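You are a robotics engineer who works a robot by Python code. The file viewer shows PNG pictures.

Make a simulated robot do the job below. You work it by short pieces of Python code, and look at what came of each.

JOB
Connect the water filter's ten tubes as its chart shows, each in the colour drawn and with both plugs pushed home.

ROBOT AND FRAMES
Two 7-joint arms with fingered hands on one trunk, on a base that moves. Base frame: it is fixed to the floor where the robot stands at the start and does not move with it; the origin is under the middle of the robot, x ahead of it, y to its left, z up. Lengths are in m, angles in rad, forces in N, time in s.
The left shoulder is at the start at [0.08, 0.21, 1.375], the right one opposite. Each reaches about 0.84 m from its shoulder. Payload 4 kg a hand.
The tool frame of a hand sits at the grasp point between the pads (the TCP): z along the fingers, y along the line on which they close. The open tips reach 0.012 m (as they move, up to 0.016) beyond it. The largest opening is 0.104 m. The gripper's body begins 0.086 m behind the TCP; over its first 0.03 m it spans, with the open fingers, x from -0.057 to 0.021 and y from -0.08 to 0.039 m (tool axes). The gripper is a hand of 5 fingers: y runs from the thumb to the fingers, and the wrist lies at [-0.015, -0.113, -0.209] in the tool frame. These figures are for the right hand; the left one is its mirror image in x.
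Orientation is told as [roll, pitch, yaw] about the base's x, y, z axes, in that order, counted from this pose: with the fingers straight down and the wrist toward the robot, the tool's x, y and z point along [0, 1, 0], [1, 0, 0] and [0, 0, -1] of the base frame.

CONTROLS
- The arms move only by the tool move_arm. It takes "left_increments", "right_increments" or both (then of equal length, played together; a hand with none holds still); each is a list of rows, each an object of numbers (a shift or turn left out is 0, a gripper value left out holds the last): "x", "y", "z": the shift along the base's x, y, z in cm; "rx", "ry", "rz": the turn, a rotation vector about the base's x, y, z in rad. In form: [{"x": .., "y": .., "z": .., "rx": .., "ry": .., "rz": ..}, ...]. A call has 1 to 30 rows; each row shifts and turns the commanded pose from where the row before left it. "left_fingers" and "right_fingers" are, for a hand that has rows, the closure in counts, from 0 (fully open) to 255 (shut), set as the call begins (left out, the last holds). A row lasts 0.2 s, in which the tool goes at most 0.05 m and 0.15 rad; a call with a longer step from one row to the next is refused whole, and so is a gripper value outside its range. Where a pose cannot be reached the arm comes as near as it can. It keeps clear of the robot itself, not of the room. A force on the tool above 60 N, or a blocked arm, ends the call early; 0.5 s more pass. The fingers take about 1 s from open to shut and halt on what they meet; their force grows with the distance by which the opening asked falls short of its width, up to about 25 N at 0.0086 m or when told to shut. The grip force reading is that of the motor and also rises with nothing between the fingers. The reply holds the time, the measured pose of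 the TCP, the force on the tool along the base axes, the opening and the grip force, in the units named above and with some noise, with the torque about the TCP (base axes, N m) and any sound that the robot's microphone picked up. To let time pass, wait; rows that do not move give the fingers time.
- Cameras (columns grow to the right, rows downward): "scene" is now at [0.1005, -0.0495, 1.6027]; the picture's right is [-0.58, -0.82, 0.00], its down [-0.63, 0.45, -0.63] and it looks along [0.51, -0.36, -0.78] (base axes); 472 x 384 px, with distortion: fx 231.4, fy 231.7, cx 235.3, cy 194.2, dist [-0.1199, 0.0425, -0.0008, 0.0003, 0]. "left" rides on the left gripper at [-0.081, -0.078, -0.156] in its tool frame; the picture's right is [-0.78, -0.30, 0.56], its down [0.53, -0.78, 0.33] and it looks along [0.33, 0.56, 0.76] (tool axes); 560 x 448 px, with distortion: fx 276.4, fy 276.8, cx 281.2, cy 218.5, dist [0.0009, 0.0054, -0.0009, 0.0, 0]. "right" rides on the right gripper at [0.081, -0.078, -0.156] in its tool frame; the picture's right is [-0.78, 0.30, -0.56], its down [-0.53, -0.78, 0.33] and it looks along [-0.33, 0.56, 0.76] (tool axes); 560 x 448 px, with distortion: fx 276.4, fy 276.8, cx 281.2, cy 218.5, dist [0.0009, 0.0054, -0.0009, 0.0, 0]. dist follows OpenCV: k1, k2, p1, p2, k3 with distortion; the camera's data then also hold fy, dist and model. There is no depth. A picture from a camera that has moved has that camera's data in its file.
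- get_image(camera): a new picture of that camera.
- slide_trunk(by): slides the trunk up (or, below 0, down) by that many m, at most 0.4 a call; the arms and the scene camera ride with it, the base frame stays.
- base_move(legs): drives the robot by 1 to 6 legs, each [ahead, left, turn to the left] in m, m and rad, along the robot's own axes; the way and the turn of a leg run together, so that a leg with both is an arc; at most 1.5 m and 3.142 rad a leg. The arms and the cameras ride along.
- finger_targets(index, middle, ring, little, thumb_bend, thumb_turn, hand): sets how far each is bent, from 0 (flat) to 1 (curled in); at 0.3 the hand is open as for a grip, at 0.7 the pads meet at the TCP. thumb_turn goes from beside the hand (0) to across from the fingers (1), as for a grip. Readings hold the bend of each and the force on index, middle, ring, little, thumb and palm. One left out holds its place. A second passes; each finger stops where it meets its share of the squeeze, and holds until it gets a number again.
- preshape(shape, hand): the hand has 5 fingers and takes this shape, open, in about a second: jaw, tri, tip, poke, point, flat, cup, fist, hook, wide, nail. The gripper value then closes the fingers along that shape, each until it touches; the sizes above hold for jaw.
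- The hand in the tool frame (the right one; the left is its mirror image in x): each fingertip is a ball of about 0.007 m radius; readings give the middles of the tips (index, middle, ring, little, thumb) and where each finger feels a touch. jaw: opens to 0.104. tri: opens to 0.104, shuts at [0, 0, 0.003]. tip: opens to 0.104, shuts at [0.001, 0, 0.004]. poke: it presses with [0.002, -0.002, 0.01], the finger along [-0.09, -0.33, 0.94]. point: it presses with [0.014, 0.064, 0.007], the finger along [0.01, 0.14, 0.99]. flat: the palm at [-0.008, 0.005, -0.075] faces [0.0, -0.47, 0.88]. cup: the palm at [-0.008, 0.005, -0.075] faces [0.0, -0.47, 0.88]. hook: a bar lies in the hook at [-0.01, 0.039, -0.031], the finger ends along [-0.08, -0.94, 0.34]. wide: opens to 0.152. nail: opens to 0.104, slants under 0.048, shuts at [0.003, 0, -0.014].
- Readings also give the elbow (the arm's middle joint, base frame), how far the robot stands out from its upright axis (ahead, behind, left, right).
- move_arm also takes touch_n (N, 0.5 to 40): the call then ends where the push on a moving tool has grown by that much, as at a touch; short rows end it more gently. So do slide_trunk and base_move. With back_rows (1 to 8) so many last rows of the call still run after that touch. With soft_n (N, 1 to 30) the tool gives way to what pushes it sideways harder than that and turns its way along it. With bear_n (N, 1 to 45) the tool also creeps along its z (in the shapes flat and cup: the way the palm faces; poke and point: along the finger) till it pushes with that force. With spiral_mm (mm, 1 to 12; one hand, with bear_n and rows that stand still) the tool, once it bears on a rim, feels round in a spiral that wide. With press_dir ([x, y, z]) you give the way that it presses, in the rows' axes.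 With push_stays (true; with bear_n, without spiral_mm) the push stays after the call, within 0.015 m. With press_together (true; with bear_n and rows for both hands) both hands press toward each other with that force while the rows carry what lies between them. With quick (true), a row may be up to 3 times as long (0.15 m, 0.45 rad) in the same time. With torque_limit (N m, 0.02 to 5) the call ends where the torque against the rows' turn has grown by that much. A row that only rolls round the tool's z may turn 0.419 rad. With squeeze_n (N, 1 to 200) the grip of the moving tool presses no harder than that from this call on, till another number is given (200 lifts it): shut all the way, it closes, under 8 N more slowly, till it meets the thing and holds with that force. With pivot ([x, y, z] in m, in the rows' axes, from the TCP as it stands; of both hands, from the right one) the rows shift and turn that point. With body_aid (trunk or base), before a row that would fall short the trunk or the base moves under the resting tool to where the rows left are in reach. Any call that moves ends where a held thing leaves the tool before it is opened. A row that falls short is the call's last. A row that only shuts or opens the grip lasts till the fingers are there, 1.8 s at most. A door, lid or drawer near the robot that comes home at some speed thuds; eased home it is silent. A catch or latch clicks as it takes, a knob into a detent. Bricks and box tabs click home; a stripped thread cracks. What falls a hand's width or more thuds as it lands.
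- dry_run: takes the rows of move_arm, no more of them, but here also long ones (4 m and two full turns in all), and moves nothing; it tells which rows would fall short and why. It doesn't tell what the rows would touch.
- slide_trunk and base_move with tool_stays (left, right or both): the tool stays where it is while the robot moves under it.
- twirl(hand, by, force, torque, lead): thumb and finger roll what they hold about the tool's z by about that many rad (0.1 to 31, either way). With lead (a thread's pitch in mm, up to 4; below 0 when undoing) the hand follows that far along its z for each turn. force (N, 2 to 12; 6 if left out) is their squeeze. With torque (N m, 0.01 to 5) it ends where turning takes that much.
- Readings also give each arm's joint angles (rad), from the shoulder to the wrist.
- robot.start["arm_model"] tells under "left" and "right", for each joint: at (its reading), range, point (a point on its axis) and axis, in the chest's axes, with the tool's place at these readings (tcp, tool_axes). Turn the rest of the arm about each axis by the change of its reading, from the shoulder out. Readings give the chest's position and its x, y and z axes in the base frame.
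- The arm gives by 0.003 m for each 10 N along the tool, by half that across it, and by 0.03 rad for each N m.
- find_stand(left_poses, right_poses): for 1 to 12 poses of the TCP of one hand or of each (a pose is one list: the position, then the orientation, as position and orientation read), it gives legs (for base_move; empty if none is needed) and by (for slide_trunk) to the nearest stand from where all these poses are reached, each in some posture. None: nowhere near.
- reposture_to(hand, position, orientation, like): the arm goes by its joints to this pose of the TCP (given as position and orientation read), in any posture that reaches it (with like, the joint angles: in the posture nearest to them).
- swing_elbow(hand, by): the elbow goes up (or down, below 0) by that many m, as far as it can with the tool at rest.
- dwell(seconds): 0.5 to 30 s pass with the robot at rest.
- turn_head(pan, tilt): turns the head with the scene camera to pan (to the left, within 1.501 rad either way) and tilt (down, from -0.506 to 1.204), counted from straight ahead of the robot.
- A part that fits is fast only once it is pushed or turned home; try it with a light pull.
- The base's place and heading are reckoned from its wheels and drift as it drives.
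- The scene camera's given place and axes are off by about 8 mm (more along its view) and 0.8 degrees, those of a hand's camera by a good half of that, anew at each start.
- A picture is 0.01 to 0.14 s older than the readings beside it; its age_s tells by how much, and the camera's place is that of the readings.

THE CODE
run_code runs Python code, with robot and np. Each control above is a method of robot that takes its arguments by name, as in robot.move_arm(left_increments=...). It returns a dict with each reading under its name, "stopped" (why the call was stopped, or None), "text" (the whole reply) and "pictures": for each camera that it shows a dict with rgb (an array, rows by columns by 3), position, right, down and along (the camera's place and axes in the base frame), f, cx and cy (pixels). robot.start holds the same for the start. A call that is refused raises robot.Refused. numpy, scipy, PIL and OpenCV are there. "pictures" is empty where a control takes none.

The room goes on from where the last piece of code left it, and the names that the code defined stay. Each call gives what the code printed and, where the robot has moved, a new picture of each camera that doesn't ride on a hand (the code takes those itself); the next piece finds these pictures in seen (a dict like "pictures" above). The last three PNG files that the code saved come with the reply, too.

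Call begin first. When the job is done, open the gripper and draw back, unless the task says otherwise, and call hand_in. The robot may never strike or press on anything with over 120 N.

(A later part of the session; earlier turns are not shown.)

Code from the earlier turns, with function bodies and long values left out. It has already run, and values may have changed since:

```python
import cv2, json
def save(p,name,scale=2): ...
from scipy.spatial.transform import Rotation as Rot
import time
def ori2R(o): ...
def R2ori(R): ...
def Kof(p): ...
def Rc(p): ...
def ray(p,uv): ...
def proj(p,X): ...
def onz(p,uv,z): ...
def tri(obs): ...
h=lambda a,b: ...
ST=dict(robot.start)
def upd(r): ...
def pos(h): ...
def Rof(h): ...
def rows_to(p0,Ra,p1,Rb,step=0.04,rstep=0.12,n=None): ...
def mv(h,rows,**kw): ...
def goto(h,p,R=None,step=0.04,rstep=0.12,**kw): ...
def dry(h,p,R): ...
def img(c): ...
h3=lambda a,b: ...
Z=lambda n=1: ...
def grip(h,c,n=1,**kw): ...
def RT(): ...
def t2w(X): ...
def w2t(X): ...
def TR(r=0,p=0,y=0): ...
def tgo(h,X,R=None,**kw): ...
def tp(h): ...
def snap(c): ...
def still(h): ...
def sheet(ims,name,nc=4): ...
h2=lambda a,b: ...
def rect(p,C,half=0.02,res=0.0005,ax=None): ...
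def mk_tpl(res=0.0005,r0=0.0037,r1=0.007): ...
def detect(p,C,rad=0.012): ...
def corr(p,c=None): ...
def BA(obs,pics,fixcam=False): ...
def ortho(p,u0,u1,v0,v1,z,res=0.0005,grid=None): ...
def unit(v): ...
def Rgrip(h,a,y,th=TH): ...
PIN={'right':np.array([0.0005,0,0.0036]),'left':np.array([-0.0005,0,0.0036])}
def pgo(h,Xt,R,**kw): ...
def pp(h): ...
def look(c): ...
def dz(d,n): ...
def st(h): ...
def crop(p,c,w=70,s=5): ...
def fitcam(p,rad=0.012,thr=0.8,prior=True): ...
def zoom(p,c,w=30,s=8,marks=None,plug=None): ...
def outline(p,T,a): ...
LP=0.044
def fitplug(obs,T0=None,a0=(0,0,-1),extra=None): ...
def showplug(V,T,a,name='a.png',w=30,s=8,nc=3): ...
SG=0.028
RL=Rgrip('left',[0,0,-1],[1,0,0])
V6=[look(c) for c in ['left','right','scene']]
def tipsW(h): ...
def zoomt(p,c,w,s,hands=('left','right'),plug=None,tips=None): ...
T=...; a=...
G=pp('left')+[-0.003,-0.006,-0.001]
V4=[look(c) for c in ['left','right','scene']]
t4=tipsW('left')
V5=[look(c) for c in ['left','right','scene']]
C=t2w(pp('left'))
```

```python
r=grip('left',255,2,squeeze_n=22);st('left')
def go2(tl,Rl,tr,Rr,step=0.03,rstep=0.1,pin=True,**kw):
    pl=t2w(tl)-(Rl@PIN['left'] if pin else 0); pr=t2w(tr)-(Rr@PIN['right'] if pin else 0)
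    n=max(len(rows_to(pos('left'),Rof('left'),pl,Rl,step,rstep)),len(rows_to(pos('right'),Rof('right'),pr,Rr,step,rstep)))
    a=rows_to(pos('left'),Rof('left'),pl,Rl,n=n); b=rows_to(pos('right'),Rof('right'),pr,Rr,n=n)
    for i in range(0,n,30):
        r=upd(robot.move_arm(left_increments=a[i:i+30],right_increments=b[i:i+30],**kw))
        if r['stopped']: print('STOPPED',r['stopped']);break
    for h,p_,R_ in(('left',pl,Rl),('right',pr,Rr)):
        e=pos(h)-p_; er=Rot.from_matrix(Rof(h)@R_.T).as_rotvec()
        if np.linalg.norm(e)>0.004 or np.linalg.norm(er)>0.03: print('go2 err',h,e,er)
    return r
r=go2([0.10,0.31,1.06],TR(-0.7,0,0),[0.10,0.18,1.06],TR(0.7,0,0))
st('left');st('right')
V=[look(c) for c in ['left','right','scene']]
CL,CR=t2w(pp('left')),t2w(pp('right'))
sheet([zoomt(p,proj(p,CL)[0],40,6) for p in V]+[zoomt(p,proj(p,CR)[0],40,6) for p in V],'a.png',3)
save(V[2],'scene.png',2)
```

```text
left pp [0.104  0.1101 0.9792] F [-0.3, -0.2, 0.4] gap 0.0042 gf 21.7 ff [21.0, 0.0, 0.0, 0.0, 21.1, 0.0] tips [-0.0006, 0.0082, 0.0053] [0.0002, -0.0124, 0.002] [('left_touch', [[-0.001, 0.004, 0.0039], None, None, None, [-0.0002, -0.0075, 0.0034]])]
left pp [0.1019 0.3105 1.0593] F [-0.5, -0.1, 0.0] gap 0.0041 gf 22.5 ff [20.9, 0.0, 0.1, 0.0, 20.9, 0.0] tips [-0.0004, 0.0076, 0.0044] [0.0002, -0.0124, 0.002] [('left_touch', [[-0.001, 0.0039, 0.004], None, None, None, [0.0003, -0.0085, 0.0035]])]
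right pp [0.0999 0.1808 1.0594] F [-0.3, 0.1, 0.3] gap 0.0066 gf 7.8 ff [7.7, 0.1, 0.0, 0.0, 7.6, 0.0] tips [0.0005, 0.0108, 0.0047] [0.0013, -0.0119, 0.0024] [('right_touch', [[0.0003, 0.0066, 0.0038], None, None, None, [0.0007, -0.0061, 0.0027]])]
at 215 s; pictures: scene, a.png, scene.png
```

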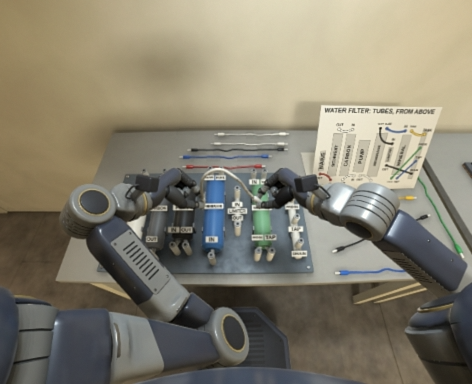

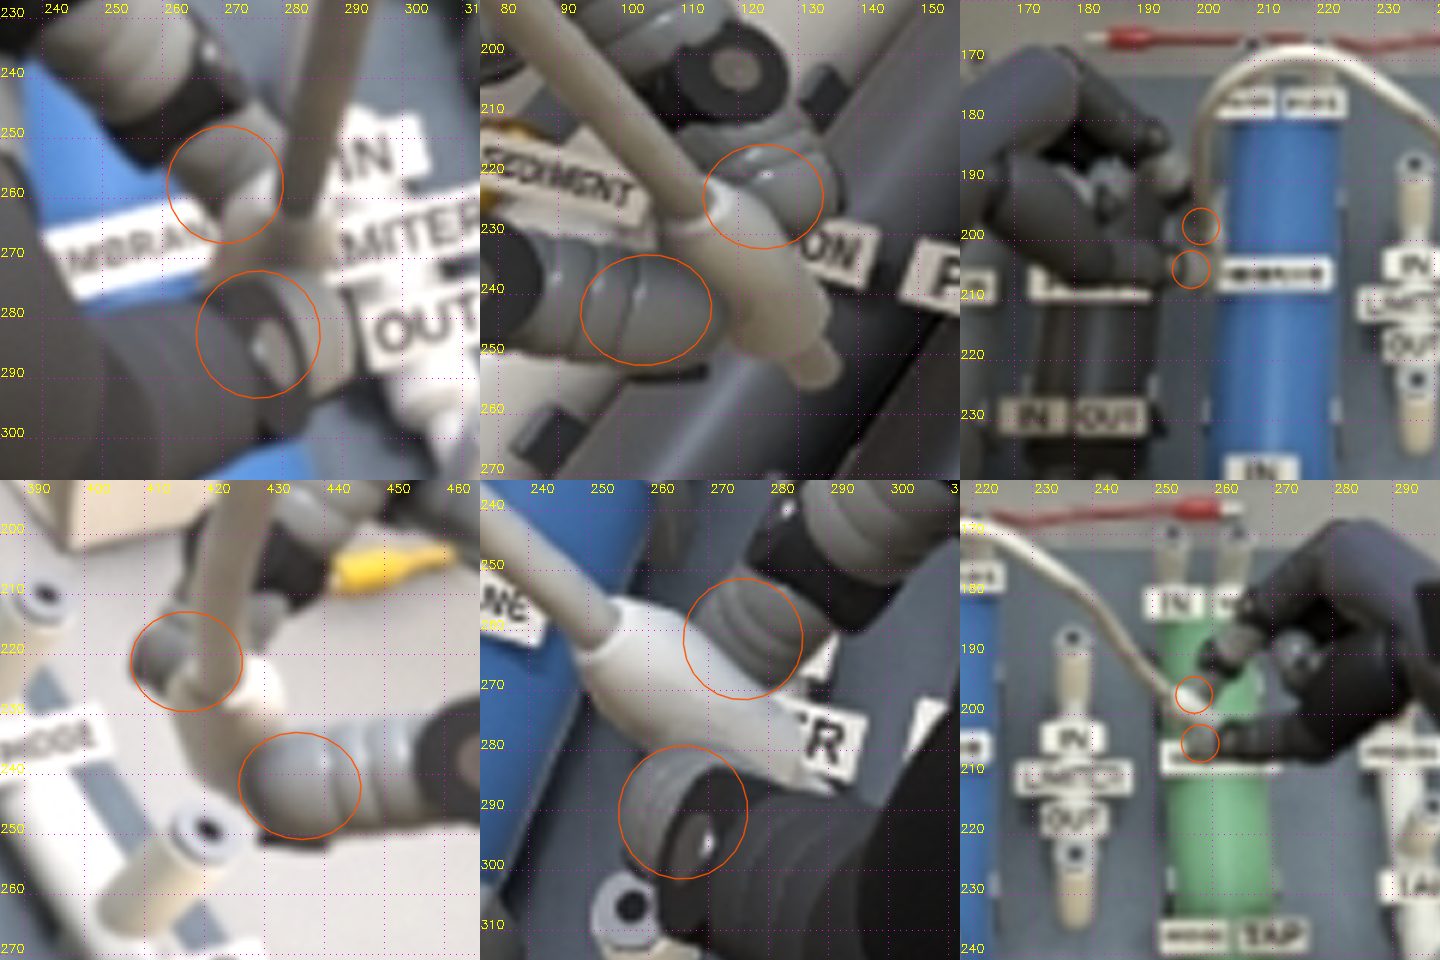

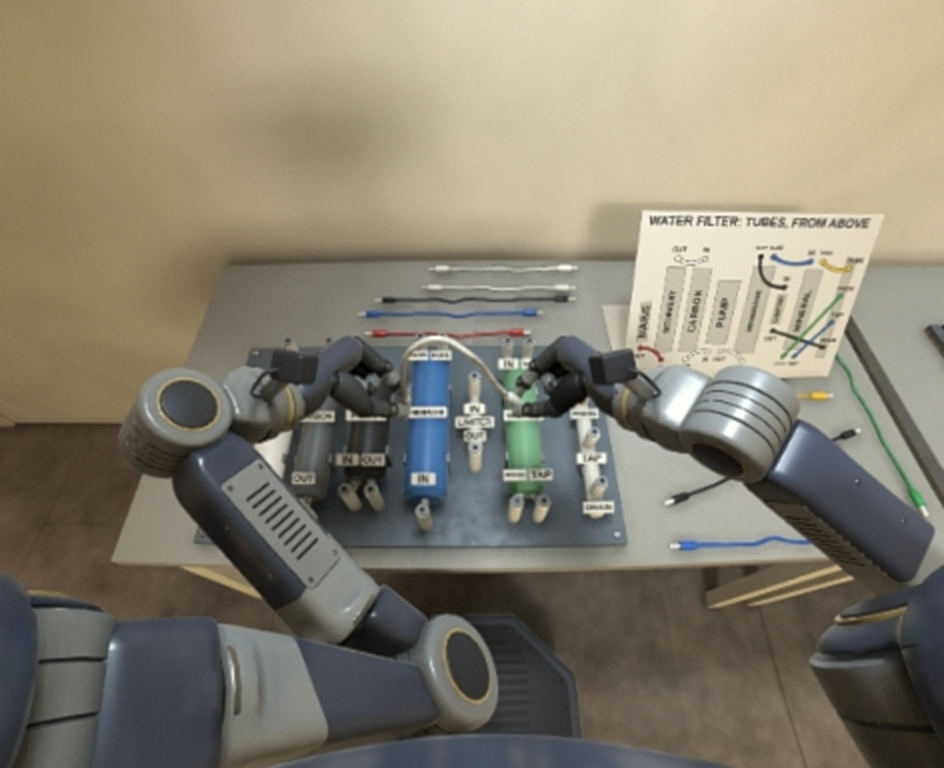

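```python
print(ST['left_elbow'],w2t(ST['left_elbow']),ST['left_joint angles'],w2t(ST['right_elbow']))
r=go2([0.10,0.36,1.22],TR(0.2,0,0),[0.10,0.27,1.0],TR(1.2,0,0))
print(w2t(ST['left_elbow']),ST['left_joint angles'],w2t(ST['right_elbow']))
r=grip('right',150,1)
TH3=np.radians(35)
RR=Rgrip('right',[0,0,-1],[1,0,0],TH3)
r=pgo('right',[0.10,0.19,1.0],RR)
r=upd(robot.preshape(shape='tri',hand='right'));r=grip('right',165,1)
upd(robot.dwell(seconds=2))
V=[look(c) for c in ['left','right','scene']]
for p in V: save(p,p['cam']+'.png',1.5)
C=t2w([0.10,0.27,0.99])
sheet([zoom(p,proj(p,C)[0],40,6) for p in V],'a.png',3)
st('left')
```

```text
[0.3266, -0.0437, 1.0468] [-0.1817  0.2702  1.0468] [1.827, -0.599, -1.464, 2.292, 0.26, -1.838, -0.155] [-0.1626 -0.206   1.1007]
go2 err left [-0.012  -0.0441 -0.1554] [-0.8355  0.2315 -0.002 ]
go2 err right [-0.0221 -0.0788  0.0536] [-0.4359  0.1194  0.0024]
[-0.1809  0.2862  1.0396] [1.866, -0.55, -1.567, 2.311, 0.243, -1.855, -0.089] [-0.1721 -0.199   1.096 ]
goto err right [0.0014 0.0025 0.0015] [-0.0019 -0.0036  0.005 ]
left pp [0.0999 0.3115 1.0656] F [-0.6, -0.8, -0.2] gap 0.004 gf 22.2 ff [20.8, 0.1, 0.0, 0.0, 20.8, 0.0] tips [-0.0004, 0.0076, 0.0044] [0.0002, -0.0124, 0.002] [('left_touch', [[-0.001, 0.0034, 0.0045], None, None, None, [-0.0004, -0.0084, 0.0029]])]
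at 223 s; pictures: scene, right.png, scene.png, a.png
```

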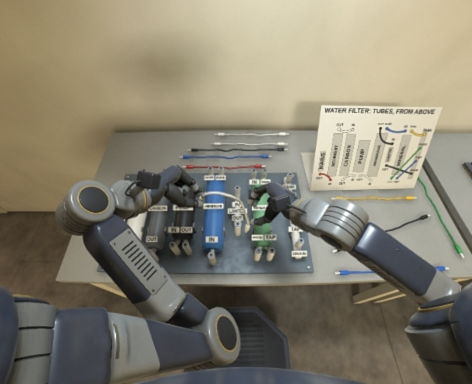

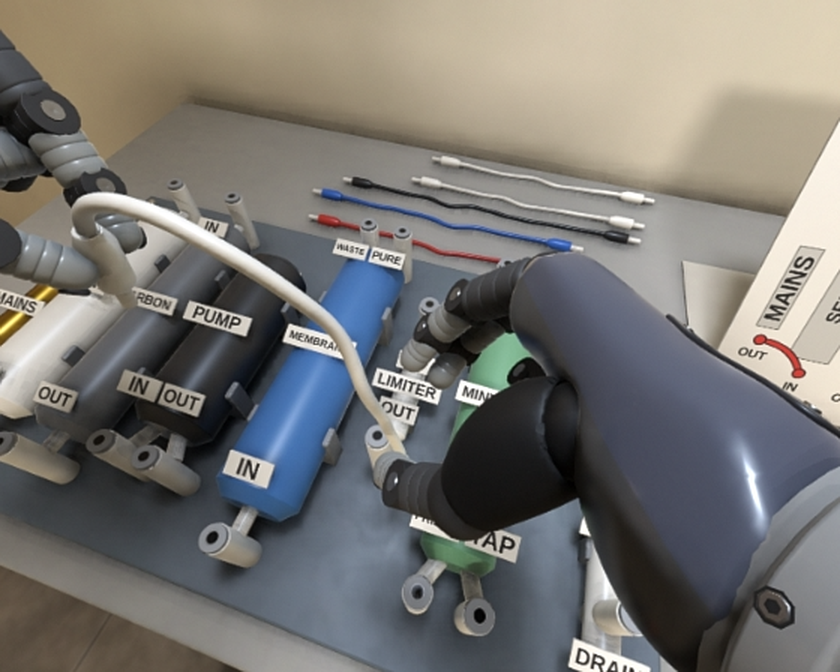

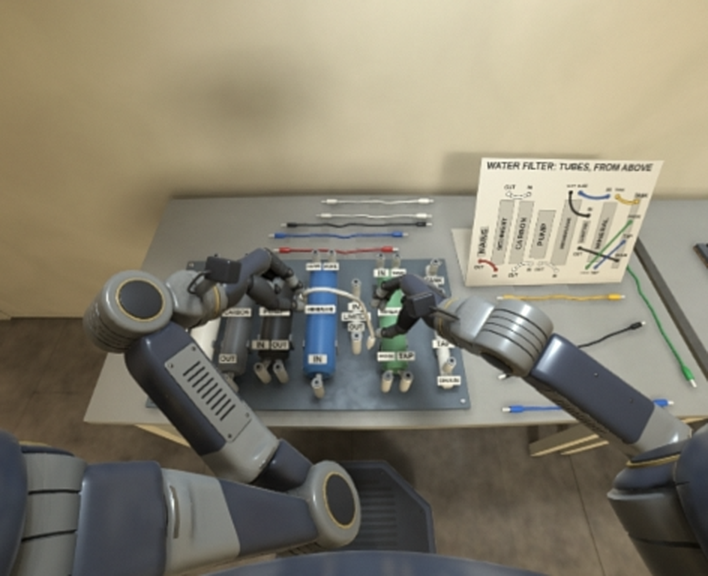

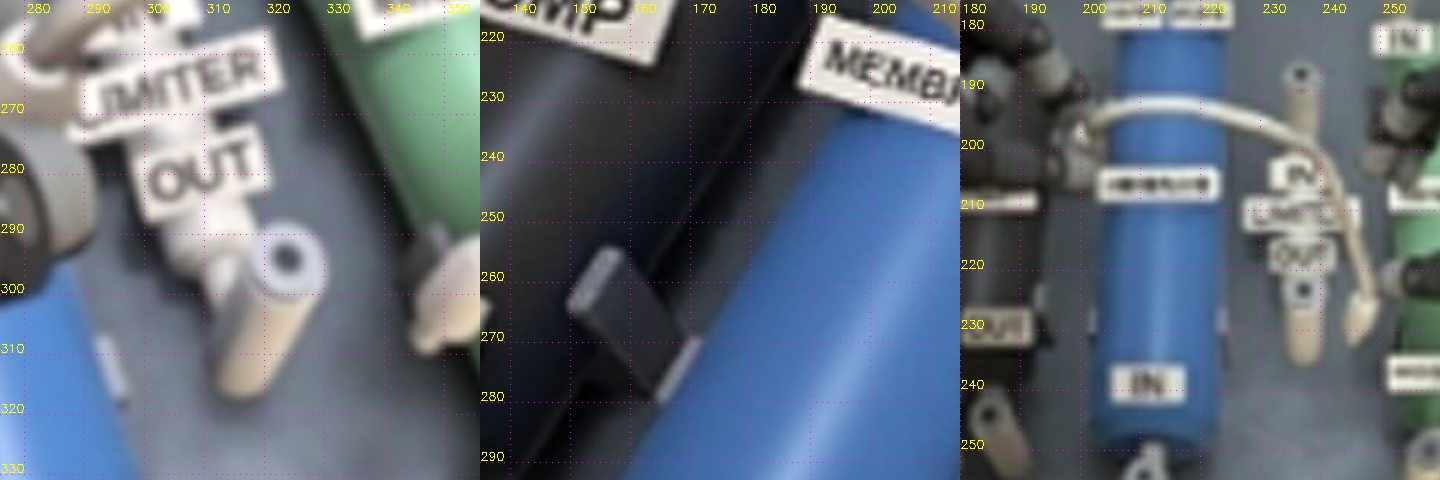

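```python
AM=robot.start['arm_model']
def fk_c(h,q):
    m=AM[h]; P_=np.array(m['point']); A_=np.array(m['axis']); R=np.eye(3); t=np.zeros(3); pts=[];axs=[]
    for i in range(7):
        p=R@P_[i]+t; ax=R@unit(A_[i]); pts.append(p);axs.append(ax)
        Ri=Rot.from_rotvec(ax*(q[i]-m['at'][i])).as_matrix(); R=Ri@R; t=Ri@(t-p)+p
    return R@np.array(m['tcp'])+t, R@np.array(m['tool_axes']).T, np.array(pts), np.array(axs)
def chest(): return np.array(ST['chest position']),np.array(ST['chest axes']).T
def fk(h,q,ch=None):
    c,Rc_=ch or chest(); p,R,pts,ax=fk_c(h,q); return c+Rc_@p,Rc_@R,c+pts@Rc_.T,ax@Rc_.T
def qof(h): return np.array(ST[h+'_joint angles'])
for h in('left','right'):
    p,R,pts,_=fk(h,qof(h)); print(p-pos(h),Rot.from_matrix(R@Rof(h).T).as_rotvec(),w2t(pts[[1,3,5]]),qof(h))
def ik(h,p,R,q0,elbow=None,we=0.02,ch=None,marg=0.05,it=60):
    rg=np.array(AM[h]['range']); lo,hi=rg[:,0]+marg,rg[:,1]-marg; q=np.clip(np.array(q0,float),lo,hi)
    for k in range(it):
        pc,Rk,pts,ax=fk(h,q,ch); e=np.concatenate([p-pc,0.3*Rot.from_matrix(R@Rk.T).as_rotvec()])
        J=np.vstack([np.cross(ax,pc-pts).T,0.3*ax.T])
        Jp=J.T@np.linalg.inv(J@J.T+1e-4*np.eye(6)); dq=Jp@e
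        if elbow is not None and k<it-10:
            Je=np.cross(ax,pts[3]-pts).T; Je[:,3:]=0; N=np.eye(7)-np.linalg.pinv(J)@J; JN=Je@N
            dq+=JN.T@np.linalg.solve(JN@JN.T+2e-3*np.eye(3),elbow-pts[3])*0.5
        dq*=min(1,0.3/max(np.abs(dq).max(),1e-9)); q=np.clip(q+dq,lo,hi)
        if np.abs(dq).max()<1e-4: break
    pc,Rk,pts,ax=fk(h,q,ch)
    return q,float(np.linalg.norm(p-pc)+0.3*np.linalg.norm(Rot.from_matrix(R@Rk.T).as_rotvec())),pts
for el in [[-0.1,0.45,1.0],[-0.1,0.6,1.05],[-0.1,0.7,1.15],[-0.1,0.75,1.3]]:
    for X,R in [(pos('left'),Rof('left')),(t2w([0.10,0.36,1.22]),TR(0.2))]:
        q,e,pts=ik('left',X,R,[0.5,0.6,-0.5,2.0,0.5,-1.3,0],t2w(el)); print(q,round(e,4),w2t(pts[3]))
```

```text
[-0.0021  0.0007  0.0019] [-0.0042 -0.0022 -0.0003] [[-0.2075  0.4411  1.2955]
 [-0.1793  0.2849  1.0402]
 [-0.0151  0.4565  1.2247]] [ 1.864 -0.552 -1.567  2.311  0.243 -1.855 -0.089]
[-0.0012  0.002   0.0008] [ 0.0001 -0.0023 -0.0018] [[-0.2029  0.0211  1.2956]
 [-0.168  -0.1869  1.0814]
 [-0.0157  0.058   1.1665]] [ 1.328  0.75  -1.967  2.222  0.414 -0.99   1.23 ]
[ 0.1304  0.0681 -0.0676  2.3007  0.5739 -1.6298  0.417 ] 0.0 [-0.2071  0.4424  0.9949]
[-1.1273  1.2248  0.5978  2.1196 -1.3476 -1.9571 -0.705 ] 0.0107 [-0.0962  0.1876  1.1783]
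[ 1.4005  0.6237 -1.5974  2.3011  0.7883 -1.2408  0.8899] 0.0 [-0.1992  0.6176  1.0523]
[ 0.6053  1.827  -1.0924  2.12    1.358  -1.9571  1.3336] 0.0024 [0.021  0.6246 1.3626]
[ 1.3265  1.1164 -1.7747  2.3012  0.8176 -0.8791  1.2831] 0.0 [-0.1637  0.7095  1.1674]
[ 0.6064  1.8292 -1.0935  2.12    1.3596 -1.9571  1.3342] 0.0011 [0.0206 0.6248 1.3633]
[ 1.1866  1.569  -1.9575  2.3013  0.6153 -0.559   1.8256] 0.0 [-0.1152  0.7271  1.3024]
[ 0.6445  1.9029 -1.1285  2.12    1.4112 -1.8784  1.3503] 0.0 [0.0085 0.6299 1.3852]
at 223 s; pictures: none, as the robot has not moved
```

```python
class Halt(Exception): pass
def chk(h,p,R,tol=0.008,rtol=0.05):
    e=pos(h)-p; er=Rot.from_matrix(Rof(h)@R.T).as_rotvec()
    if np.linalg.norm(e)>tol or np.linalg.norm(er)>rtol: raise Halt(f'{h} short {e} {er} q={qof(h)}')
def goto(h,p,R=None,step=0.04,rstep=0.12,ok=False,**kw):
    if R is None: R=Rof(h)
    rows=rows_to(pos(h),Rof(h),p,R,step,rstep)
    for i in range(0,len(rows),30):
        r=mv(h,rows[i:i+30],**kw)
        if r['stopped']:
            if ok: return r
            raise Halt(r['stopped'])
    if not ok: chk(h,p,R)
    return r
def go2(tl,Rl,tr,Rr,step=0.03,rstep=0.1,**kw):
    pl=t2w(tl)-Rl@PIN['left']; pr=t2w(tr)-Rr@PIN['right']
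    n=max(len(rows_to(pos('left'),Rof('left'),pl,Rl,step,rstep)),len(rows_to(pos('right'),Rof('right'),pr,Rr,step,rstep)))
    a=rows_to(pos('left'),Rof('left'),pl,Rl,n=n); b=rows_to(pos('right'),Rof('right'),pr,Rr,n=n)
    for i in range(0,n,30):
        r=upd(robot.move_arm(left_increments=a[i:i+30],right_increments=b[i:i+30],**kw))
        if r['stopped']: raise Halt(r['stopped'])
    chk('left',pl,Rl);chk('right',pr,Rr)
    return r
def arm(h):
    p,R,pts,_=fk(h,qof(h)); print(h,'q',qof(h),'sh',w2t(pts[1]),'el',w2t(pts[3]),'wr',w2t(pts[5]))
def trunk(z,**kw):
    r=upd(robot.slide_trunk(by=float(z-ST['chest position'][2]),**kw))
    if r['stopped']: print('trunk',r['stopped'])
    return r
r=pgo('right',[0.10,0.12,1.0],RR)
r=trunk(1.44)
r=upd(robot.swing_elbow(hand='left',by=-0.04));arm('left');print(r['stopped'])
r=upd(robot.reposture_to(hand='left',position=list(map(float,pos('left'))),orientation=ST['left_orientation'],like=[1.2,0.6,-1.3,2.3,0.79,-1.24,0.8]));arm('left');print(r['stopped']);st('left')
```

```text
left q [ 1.861 -0.499 -1.59   2.311  0.276 -1.838 -0.038] sh [-0.2068  0.4413  1.4402] el [-0.1832  0.2985  1.1767] wr [-0.0144  0.4561  1.3693]
None
Traceback (most recent call last):
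  File "code33", line 34, in <module>
    r=upd(robot.reposture_to(hand='left',position=list(map(float,pos('left'))),orientation=ST['left_orientation'],like=[1.2,0.6,-1.3,2.3,0.79,-1.24,0.8]));arm('left');print(r['stopped']);st('left')
          ~~~~~~~~~~~~~~~~~~^^^^^^^^^^^^^^^^^^^^^^^^^^^^^^^^^^^^^^^^^^^^^^^^^^^^^^^^^^^^^^^^^^^^^^^^^^^^^^^^^^^^^^^^^^^^^^^^^^^^^^^^^^^^^^^^^^^^^^^^^^^^^
Refused: it found no way there; nothing moved
at 227 s; pictures: scene
```

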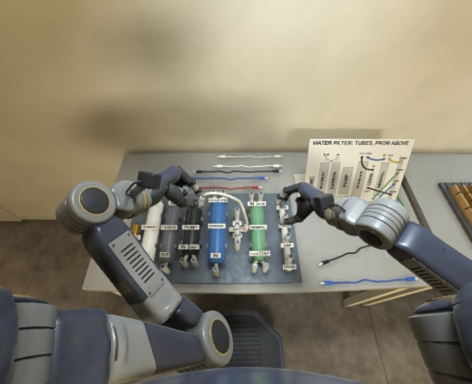

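```python
r=upd(robot.swing_elbow(hand='left',by=-0.04));arm('left');print(r['text'][:200])
for X,R in [([0.15,0.36,1.15],TR(-0.5)),([0.15,0.40,1.2],TR(0.2)),([0.15,0.25,1.15],TR(-0.7))]:
    print(dry('left',t2w(X),R))
    q,e,pts=ik('left',t2w(X),R,[1.2,0.6,-1.3,2.3,0.79,-1.24,0.8],t2w([-0.15,0.62,1.2]));print(q,e,w2t(pts[3]))
```

```text
left q [ 1.862 -0.501 -1.588  2.311  0.276 -1.84  -0.038] sh [-0.2067  0.441   1.4403] el [-0.1828  0.2978  1.177 ] wr [-0.0144  0.4562  1.3692]
time_s: 230.1
left_position: [0.6101, -0.0758, 1.2132]
left_orientation: [-0.667, 0.001, -0.265]
left_wrist_force: [0.1, -0.6, -0.5]
left_torque: [0.03, -0.01, 0.04]
left_finger_gap: 0.004
left_grip_f
left hand would fall short: row 1 (row 1: joint 1 at its end (1 is at the shoulder); short by 0.087 m and 0.157 rad; another posture of the arm reaches the last pose; with body_aid the robot looks for a place from which the rows are in reach)
left fingertips at the last pose, as now bent (base frame): [[0.676, -0.048, 1.147], [0.676, -0.009, 1.198], [0.678, 0.009, 1.195], [0.682, 0.022, 1.194], [0.657, -0.041, 1.148]]
[ 1.3722  0.6627 -1.6101  2.0756  0.7379 -1.1455  0.7131] 2.1352935955276804e-09 [-0.1916  0.6266  1.2043]
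left hand would fall short: row 1, 2, 3 (row 1: joint 1 at its end (1 is at the shoulder); short by 0.033 m and 0.279 rad; another posture of the arm reaches the last pose; with body_aid the robot looks for a place from which the rows are in reach)
left fingertips at the last pose, as now bent (base frame): [[0.688, -0.007, 1.196], [0.676, -0.008, 1.259], [0.678, 0.008, 1.269], [0.681, 0.018, 1.276], [0.667, -0.001, 1.198]]
[ 0.6639  0.7333 -1.1652  2.1345  0.2072 -1.9309  0.6129] 4.10291859804935e-09 [-0.0659  0.5771  1.2122]
every row is in reach
left fingertips at the last pose, as now bent (base frame): [[0.648, -0.155, 1.148], [0.649, -0.106, 1.19], [0.652, -0.089, 1.184], [0.655, -0.077, 1.18], [0.628, -0.148, 1.149]]
[ 1.1146  0.6468 -1.7082  2.0246  0.5485 -0.9439  1.0984] 3.2165938874251556e-10 [-0.1457  0.6146  1.2025]
at 230 s; pictures: scene
```

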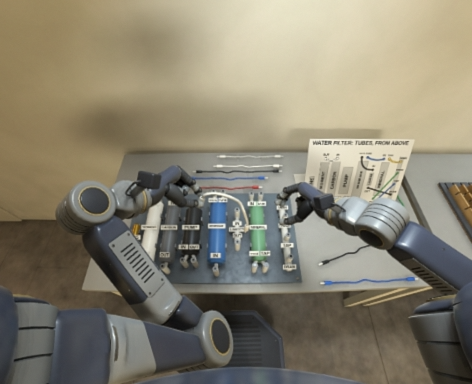

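```python
def repost(h,p,R,q):
    r=upd(robot.reposture_to(hand=h,position=list(map(float,p)),orientation=list(map(float,R2ori(R))),like=list(map(float,q))))
    if r['stopped']: raise Halt(r['stopped'])
    return r
def pathdev(h,q1,q0=None):
    q0=qof(h) if q0 is None else q0
    return np.array([w2t(fk(h,q0+(q1-q0)*s)[0]) for s in np.linspace(0,1,7)])
for qt in [[1.6,0.0,-1.55,2.1,0.5,-1.45,0.3],[1.37,0.66,-1.61,2.07,0.74,-1.15,0.71]]:
    qt=np.array(qt);p,R,pts,_=fk('left',qt);print(w2t(p),R2ori(RT().T@R),w2t(pts[3]));print(pathdev('left',qt))
qt=np.array([1.37,0.66,-1.61,2.07,0.74,-1.15,0.71]);p,R,pts,_=fk('left',qt)
try:
    repost('left',p,R,qt)
except robot.Refused as e: print(e)
arm('left');st('left')
```

```text
[0.1285 0.3257 1.1394] [-0.6084  0.0613  0.0256] [-0.2265  0.4398  1.1403]
[[0.0985 0.3146 1.2141]
 [0.1029 0.3144 1.1998]
 [0.1073 0.3148 1.1861]
 [0.1119 0.3161 1.173 ]
 [0.1168 0.3184 1.1607]
 [0.1223 0.3216 1.1494]
 [0.1285 0.3257 1.1394]]
[0.1494 0.3598 1.1476] [-0.4991  0.0084 -0.0017] [-0.1914  0.626   1.2038]
[[0.0985 0.3146 1.2141]
 [0.1022 0.3197 1.1903]
 [0.1067 0.3263 1.1707]
 [0.113  0.3343 1.1559]
 [0.1218 0.3432 1.1465]
 [0.1338 0.3521 1.1435]
 [0.1494 0.3598 1.1476]]
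it found no way there; nothing moved
left q [ 1.862 -0.501 -1.588  2.311  0.276 -1.84  -0.038] sh [-0.2067  0.441   1.4403] el [-0.1828  0.2978  1.177 ] wr [-0.0144  0.4562  1.3692]
left pp [0.1003 0.3106 1.2107] F [0.1, -0.6, -0.5] gap 0.004 gf 22.3 ff [20.8, 0.1, 0.0, 0.0, 20.8, 0.0] tips [-0.0004, 0.0076, 0.0044] [0.0002, -0.0124, 0.002] [('left_touch', [[-0.0013, 0.0041, 0.004], None, None, None, [0.0003, -0.0083, 0.0027]])]
at 230 s; pictures: scene
```

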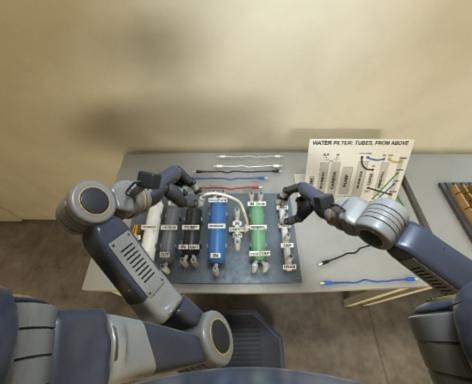

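```python
r=pgo('right',[0.10,0.02,1.14],RR)
r=pgo('left',[0.16,0.24,1.15],TR(-0.7));arm('left')
qt,e,pts=ik('left',pos('left'),Rof('left'),[1.2,0.6,-1.3,2.3,0.79,-1.24,0.8],t2w([-0.15,0.62,1.2]))
try:
    repost('left',pos('left'),Rof('left'),qt)
except robot.Refused as e: print(e)
arm('left');st('left')
```

```text
left q [ 1.658 -0.538 -1.545  2.002  0.197 -1.417 -0.03 ] sh [-0.2063  0.4402  1.442 ] el [-0.211   0.285   1.1846] wr [0.0441 0.3898 1.3044]
it found no way there; nothing moved
left q [ 1.658 -0.538 -1.545  2.002  0.197 -1.417 -0.03 ] sh [-0.2063  0.4402  1.442 ] el [-0.211   0.285   1.1846] wr [0.0441 0.3898 1.3044]
left pp [0.1608 0.2403 1.1501] F [0.8, -0.6, 0.6] gap 0.0042 gf 22.1 ff [21.2, 0.0, 0.0, 0.0, 21.3, 0.0] tips [-0.0017, 0.0082, 0.0039] [-0.0001, -0.0131, 0.0032] [('left_touch', [[-0.0012, 0.0037, 0.0043], None, None, None, [-0.0005, -0.0075, 0.0035]])]
at 233 s; pictures: scene
```

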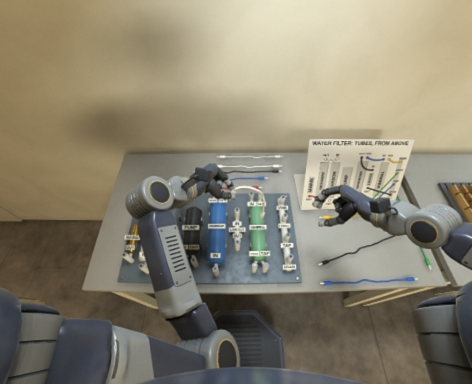

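```python
r=upd(robot.swing_elbow(hand='left',by=-0.06));arm('left')
for el in [[-0.22,0.42,1.14],[-0.22,0.50,1.15],[-0.15,0.62,1.2]]:
    qt,e,pts=ik('left',pos('left'),Rof('left'),qof('left'),t2w(el));print(qt,e,w2t(pts[3]))
    try:
        repost('left',pos('left'),Rof('left'),qt);arm('left')
    except robot.Refused as e: print(e)
```

```text
left q [ 1.759 -0.25  -1.829  2.004  0.328 -1.347  0.264] sh [-0.2073  0.4416  1.4403] el [-0.2123  0.3698  1.1484] wr [0.0436 0.3912 1.3048]
[ 1.8175 -0.2303 -1.9099  1.9874  0.3352 -1.3323  0.2891] 0.004062831793546592 [-0.2095  0.3768  1.1467]
left q [ 1.682 -0.548 -1.557  1.995  0.195 -1.424 -0.037] sh [-0.2073  0.4405  1.4408] el [-0.2079  0.2828  1.1849] wr [0.0459 0.3914 1.3041]
[ 1.8175 -0.2591 -1.8914  1.9849  0.3282 -1.3515  0.2589] 0.008574585709310668 [-0.2074  0.3673  1.1493]
left q [ 1.703 -0.552 -1.574  1.993  0.19  -1.433 -0.035] sh [-0.207   0.4403  1.4409] el [-0.2043  0.2819  1.1854] wr [0.0481 0.3923 1.3061]
[ 1.8062 -0.2837 -1.8523  1.9859  0.3164 -1.361   0.2356] 4.677461622403087e-08 [-0.2063  0.3595  1.1513]
left q [ 1.703 -0.553 -1.576  1.993  0.188 -1.433 -0.035] sh [-0.2072  0.4402  1.4409] el [-0.2044  0.2816  1.1855] wr [0.048  0.3917 1.3065]
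at 240 s; pictures: scene
```

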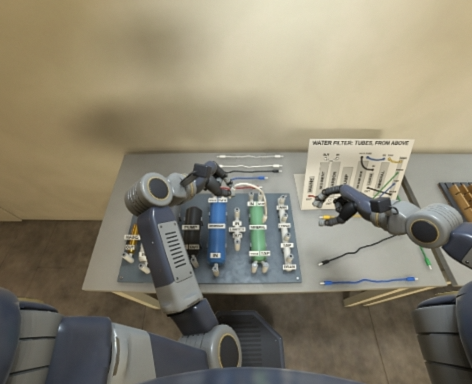

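```python
r=pgo('left',[0.15,0.24,1.15],TR(-0.7))
r=upd(robot.swing_elbow(hand='left',by=-0.06));arm('left')
print(dry('left',t2w([0.14,0.50,1.13]),TR(-0.7)))
for v in [0.32,0.40,0.48,0.56]:
    r=pgo('left',[0.14,v,1.13],TR(-0.7),ok=True);arm('left')
```

```text
left q [ 1.635 -0.23  -1.721  2.028  0.333 -1.332  0.279] sh [-0.2074  0.4404  1.4407] el [-0.222   0.3737  1.1479] wr [0.035  0.3893 1.3033]
left hand would fall short: row 2 (row 2: joint 1 at its end (1 is at the shoulder); short by 0.079 m and 0.0 rad; another posture of the arm reaches the last pose; with body_aid the robot looks for a place from which the rows are in reach)
left fingertips at the last pose, as now bent (base frame): [[0.703, 0.088, 1.128], [0.705, 0.137, 1.17], [0.709, 0.154, 1.165], [0.711, 0.166, 1.161], [0.683, 0.094, 1.128]]
left q [ 1.438 -0.14  -1.239  2.039  0.586 -1.414  0.075] sh [-0.2071  0.4407  1.4402] el [-0.2315  0.3952  1.144 ] wr [0.024  0.4694 1.2841]
left q [ 1.511  0.082 -1.136  1.967  0.85  -1.473  0.028] sh [-0.2071  0.4425  1.4404] el [-0.2243  0.4594  1.1408] wr [0.0244 0.5494 1.2839]
left q [ 1.557  0.312 -1.051  1.813  1.096 -1.489 -0.052] sh [-0.2073  0.4419  1.4384] el [-0.2242  0.5245  1.1498] wr [0.0247 0.6312 1.2805]
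left q [ 1.548  0.503 -0.953  1.613  1.272 -1.515 -0.164] sh [-0.2073  0.4419  1.4379] el [-0.2218  0.5764  1.1695] wr [0.0234 0.7095 1.2816]
at 248 s; pictures: scene
```

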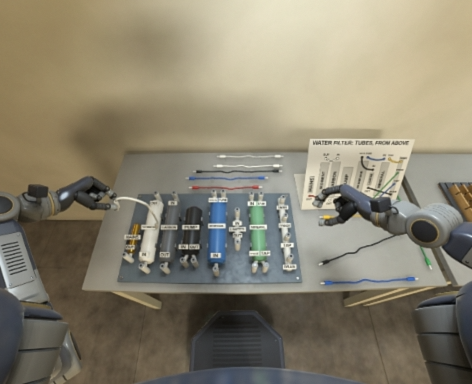

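```python
r=upd(robot.swing_elbow(hand='left',by=0.07));arm('left')
r=pgo('left',[0.14,0.42,1.20],TR(0.0),step=0.025);arm('left')
r=pgo('right',[0.14,0.24,1.0],RR,step=0.03);arm('right')
upd(robot.dwell(seconds=2))
V=[look(c) for c in ['left','right','scene']]
C=t2w([0.14,0.32,0.98])
sheet([zoom(p,proj(p,C)[0],40,6) for p in V]+[zoomt(p,proj(p,t2w(pp('left')))[0],40,6) for p in V],'a.png',3)
st('left')
```

```text
left q [ 1.749  0.829 -1.457  1.607  1.602 -1.166 -0.12 ] sh [-0.2071  0.4431  1.4408] el [-0.2677  0.6548  1.2362] wr [0.0242 0.7109 1.2822]
left q [ 1.073  1.131 -1.477  2.217  0.702 -1.55   0.976] sh [-0.208  0.441  1.44 ] el [-0.0989  0.6893  1.3105] wr [0.0223 0.4342 1.4137]
right q [ 1.37   0.379 -2.068  1.702  0.241 -0.663  0.983] sh [-0.2018  0.0223  1.4408] el [-0.1939 -0.0988  1.1658] wr [0.0274 0.1048 1.1684]
left pp [0.1403 0.4195 1.1996] F [-0.8, 0.1, -0.3] gap 0.0034 gf 22.1 ff [20.7, 0.0, 0.1, 0.1, 20.6, 0.0] tips [-0.0004, 0.0083, 0.0043] [-0.0025, -0.0133, 0.0024] [('left_touch', [[-0.0012, 0.0044, 0.0042], None, None, None, [-0.0014, -0.0068, 0.0028]])]
at 260 s; pictures: scene, a.png
```

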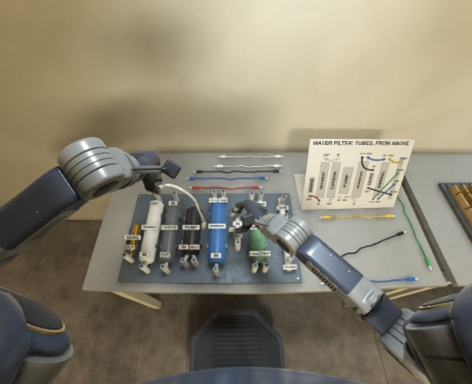

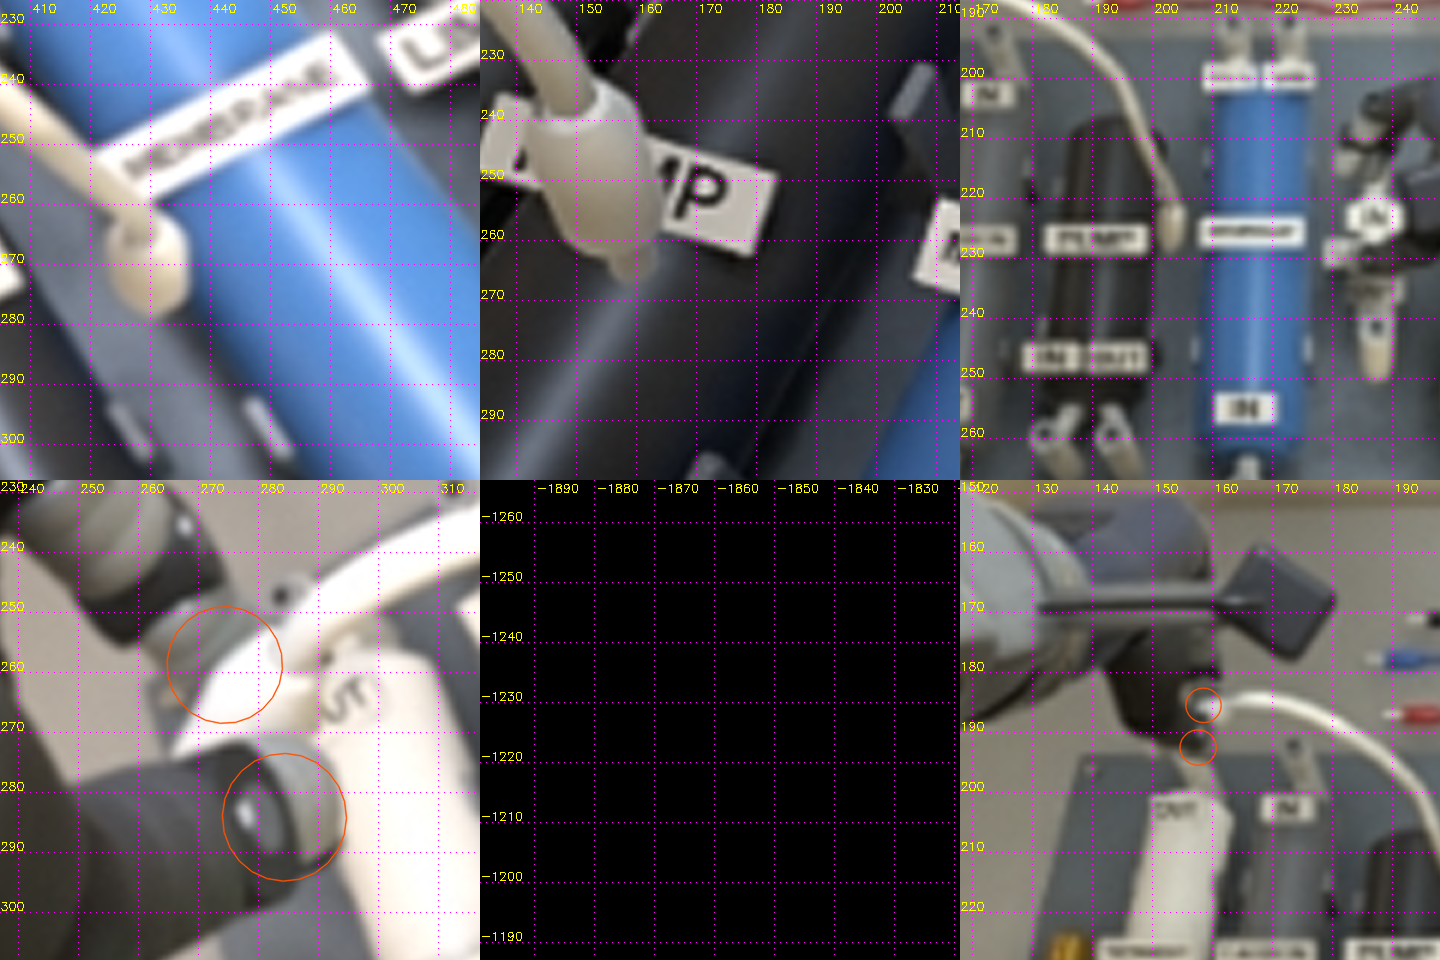

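```python
from scipy.optimize import minimize
def fproj(p,X):
    Xc=(X-p['position'])@Rc(p); z=np.maximum(Xc[:,2],1e-3); x=Xc[:,0]/z;y=Xc[:,1]/z; k1,k2,p1,p2,k3=p['dist']; r2=x*x+y*y; d=1+k1*r2+k2*r2*r2
    return np.stack([p['f']*(x*d+2*p1*x*y+p2*(r2+2*x*x))+p['cx'],p['fy']*(y*d+p1*(r2+2*y*y)+2*p2*x*y)+p['cy']],1)
RB=0.0066
PROF=[(0,0.0032),(0.015,0.0032),(0.015,RB),(0.036,RB),(0.044,0.0045)]
AN=np.linspace(0,2*np.pi,20,endpoint=False);CS=np.stack([np.cos(AN),np.sin(AN)],1)
def hullpts(uv,n):
    H=cv2.convexHull(uv.astype(np.float32))[:,0].astype(float); H2=np.vstack([H,H[:1]]); d=np.linalg.norm(np.diff(H2,axis=0),axis=1); cs=np.r_[0,np.cumsum(d)]
    t=(np.arange(n)+.5)/n*cs[-1]; i=np.clip(np.searchsorted(cs,t)-1,0,len(d)-1); tg=(H2[i+1]-H2[i])/d[i,None]
    return H2[i]+tg*(t-cs[i])[:,None],np.stack([tg[:,1],-tg[:,0]],1),H
def inhull(H,P_):
    E=np.roll(H,-1,0)-H; c=E[None,:,0]*(P_[:,None,1]-H[None,:,1])-E[None,:,1]*(P_[:,None,0]-H[None,:,0]); return (c>0).all(1)|(c<0).all(1)
def silh(p,T,a):
    n=unit(np.cross(a,[.31,.52,.17]));m=np.cross(a,n); C_=CS@np.array([n,m])
    uv=fproj(p,np.vstack([T-a*s+r*C_ for s,r in PROF]))
    pb,nb,Hb=hullpts(uv[40:],48); ps,ns,Hs=hullpts(uv[:40],22)
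    wb=~inhull(Hs,pb); ws=~inhull(Hb,ps)
    return np.vstack([pb,ps]),np.vstack([nb,ns]),np.r_[wb,ws].astype(float)
def grads(p,sig):
    key='g%.1f'%sig
    if key not in p:
        im=cv2.GaussianBlur(np.sqrt(p['rgb'].astype(np.float32)/255)*255,(0,0),sig)
        p[key]=(cv2.Sobel(im,cv2.CV_32F,1,0)/8,cv2.Sobel(im,cv2.CV_32F,0,1)/8)
    return p[key]
def bil(im,P_):
    x=np.clip(P_[:,0],0,im.shape[1]-1.001);y=np.clip(P_[:,1],0,im.shape[0]-1.001);i=x.astype(int);j=y.astype(int);fx=(x-i)[:,None];fy=(y-j)[:,None]
    return (im[j,i]*(1-fx)+im[j,i+1]*fx)*(1-fy)+(im[j+1,i]*(1-fx)+im[j+1,i+1]*fx)*fy
def escore(p,T,a,sig=0.7,occ=None):
    P_,N_,w=silh(p,T,a); gx,gy=grads(p,sig); gx=bil(gx,P_);gy=bil(gy,P_)
    gn=np.linalg.norm(gx*N_[:,:1]+gy*N_[:,1:],axis=1); gt=np.linalg.norm(-gx*N_[:,1:]+gy*N_[:,:1],axis=1)
    v=np.sqrt(np.maximum(gn-gt,0)/(gn+25/sig)+0.01)
    if occ is not None: w=w*(bil(occ[...,None],P_)[:,0]<0.5)
    return (v*w).sum()/max(w.sum(),30)
def refine(V,T0,a0,sT=0.004,sa=0.15,ws=None,occ=None,extra=None,n=400,seed=0):
    ws=ws or [0.4 if p['cam']=='scene' else 1 for p in V]; occ=occ or [None]*len(V)
    e1=unit(np.cross(a0,[.3,.5,.2]));e2=np.cross(a0,e1); C0=T0-a0*SG
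    def un(x):
        a=unit(a0+sa*(x[3]*e1+x[4]*e2)); return C0+sT*x[:3]+a*SG,a
    def f(x,sig):
        T,a=un(x); return -sum(w*escore(p,T,a,sig,o) for p,w,o in zip(V,ws,occ))+0.01*(x@x)+(extra(T,a) if extra else 0)
    rng=np.random.default_rng(seed); mu=np.zeros(5); L_=np.eye(5)*np.array([1,1,1,.5,.5])
    for it,(nn,sig) in enumerate([(n,1.5),(n//3,1.5),(n//4,1.0),(n//5,0.7)]):
        X=mu+rng.standard_normal((nn,5))@L_.T; X[0]=mu; F=np.array([f(x,sig) for x in X]); E=X[np.argsort(F)[:max(8,nn//20)]]
        mu=0.5*E[0]+0.5*E.mean(0); L_=np.linalg.cholesky(np.cov(E.T)+0.003*np.eye(5))
    s=minimize(f,E[0],args=(0.7,),method='Nelder-Mead',options=dict(maxfev=200,initial_simplex=E[0]+np.vstack([np.zeros(5),0.12*np.eye(5)]),xatol=0.01,fatol=1e-4))
    T,a=un(s.x); print('refine',w2t(T),a@RT(),[round(escore(p,T,a,0.7,o),2) for p,o in zip(V,occ)])
    return T,a
T,a=fitplug([(V[1],0,(159.5,264.5)),(V[1],LP,(149.5,237)),(V[0],LP,(428,264.5)),(V[2],0,(201,228)),(V[2],LP,(201,221))])
print(w2t(T),a@RT())
t0=time.time();T,a=refine(V,T,a);print(time.time()-t0)
T2,a2=refine(V,T+[0.004,-0.004,0.004],np.array([0,0,-1.]),seed=1)
showplug(V,T,a)
```

```text
res [-0.2  -0.47  0.14 -0.39 -0.47  0.49  1.25  1.3   1.7   1.55 -0.  ]
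[0.1407 0.3423 0.9573] [-0.0828  0.153  -0.9847]
refine [0.1402 0.3403 0.9605] [-0.0559  0.146  -0.9877] [np.float64(0.53), np.float64(0.45), np.float64(0.51)]
1.498056173324585
refine [0.1403 0.3399 0.9616] [-0.0502  0.1378 -0.9892] [np.float64(0.53), np.float64(0.43), np.float64(0.52)]
at 260 s; pictures: a.png
```

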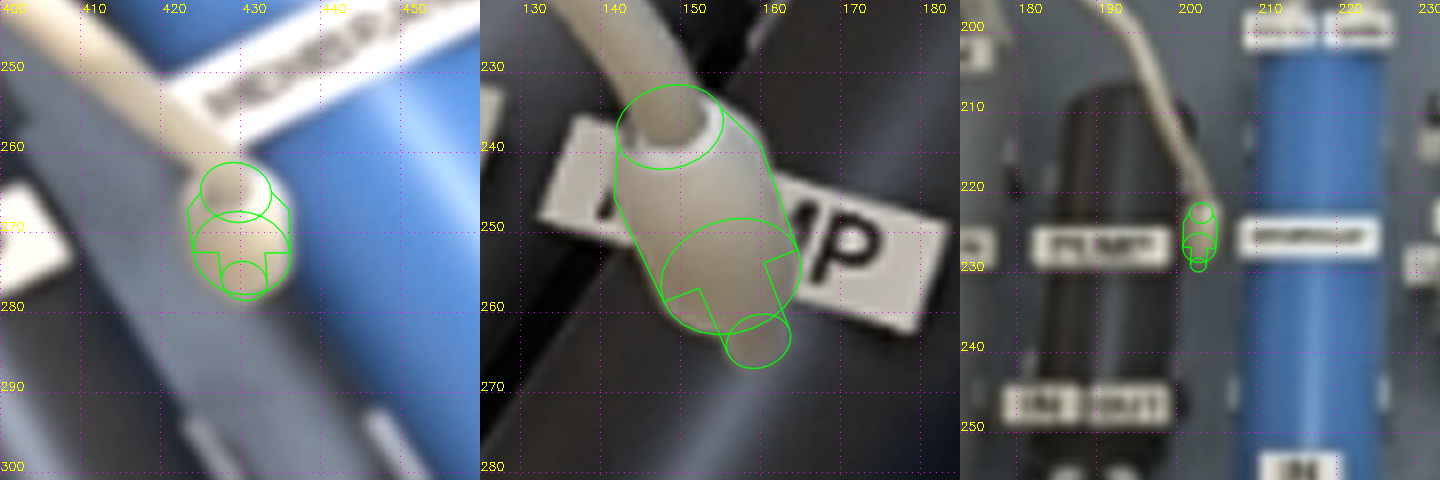

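```python
def views(): return [look(c) for c in ['left','right','scene']]
def showgrip(h,V,T=None,a=None,tips=None,w=40,s=6):
    C=t2w(pp(h)); return [zoomt(p,proj(p,C)[0],w,s,plug=None if T is None else (T,a),tips=tips) for p in V]
RR=Rgrip('right',a@RT(),[1,0,0],TH3)
G=w2t(T-a*SG)
r=pgo('right',G+[0,-0.03,0.01],RR,step=0.02)
r=pgo('right',G,RR,step=0.01)
V4=views(); T,a=refine(V4,T,a,n=200)
ims=showgrip('right',V4,T,a)
G=w2t(T-a*SG); print(G-pp('right'))
r=pgo('right',G,RR,step=0.005)
r=grip('right',255,1,squeeze_n=4);st('right');print(ST['right_fingertips'])
V5=views(); ims+=showgrip('right',V5); sheet(ims,'a.png',3)
```

```text
refine [0.1478 0.3407 0.9612] [ 0.0554  0.1368 -0.9891] [np.float64(0.56), np.float64(0.54), np.float64(0.54)]
[0.0083 0.0004 0.0004]
right pp [0.1468 0.336  0.989 ] F [-0.1, -0.5, 0.1] gap 0.0074 gf 3.0 ff [2.4, 1.4, 0.1, 0.1, 3.8, 0.1] tips [0.0092, 0.0108, 0.0041] [0.0001, -0.0111, 0.0033] [('right_touch', [[0.006, 0.007, 0.0018], [-0.0067, 0.0063, 0.0059], None, None, [0.0009, -0.0061, 0.0035]])]
[[0.0092, 0.0108, 0.0041], [-0.0086, 0.0099, 0.0043], [-0.0243, -0.0069, -0.0573], [-0.0363, -0.0078, -0.0634], [0.0001, -0.0111, 0.0033]]
at 268 s; pictures: scene, a.png
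```

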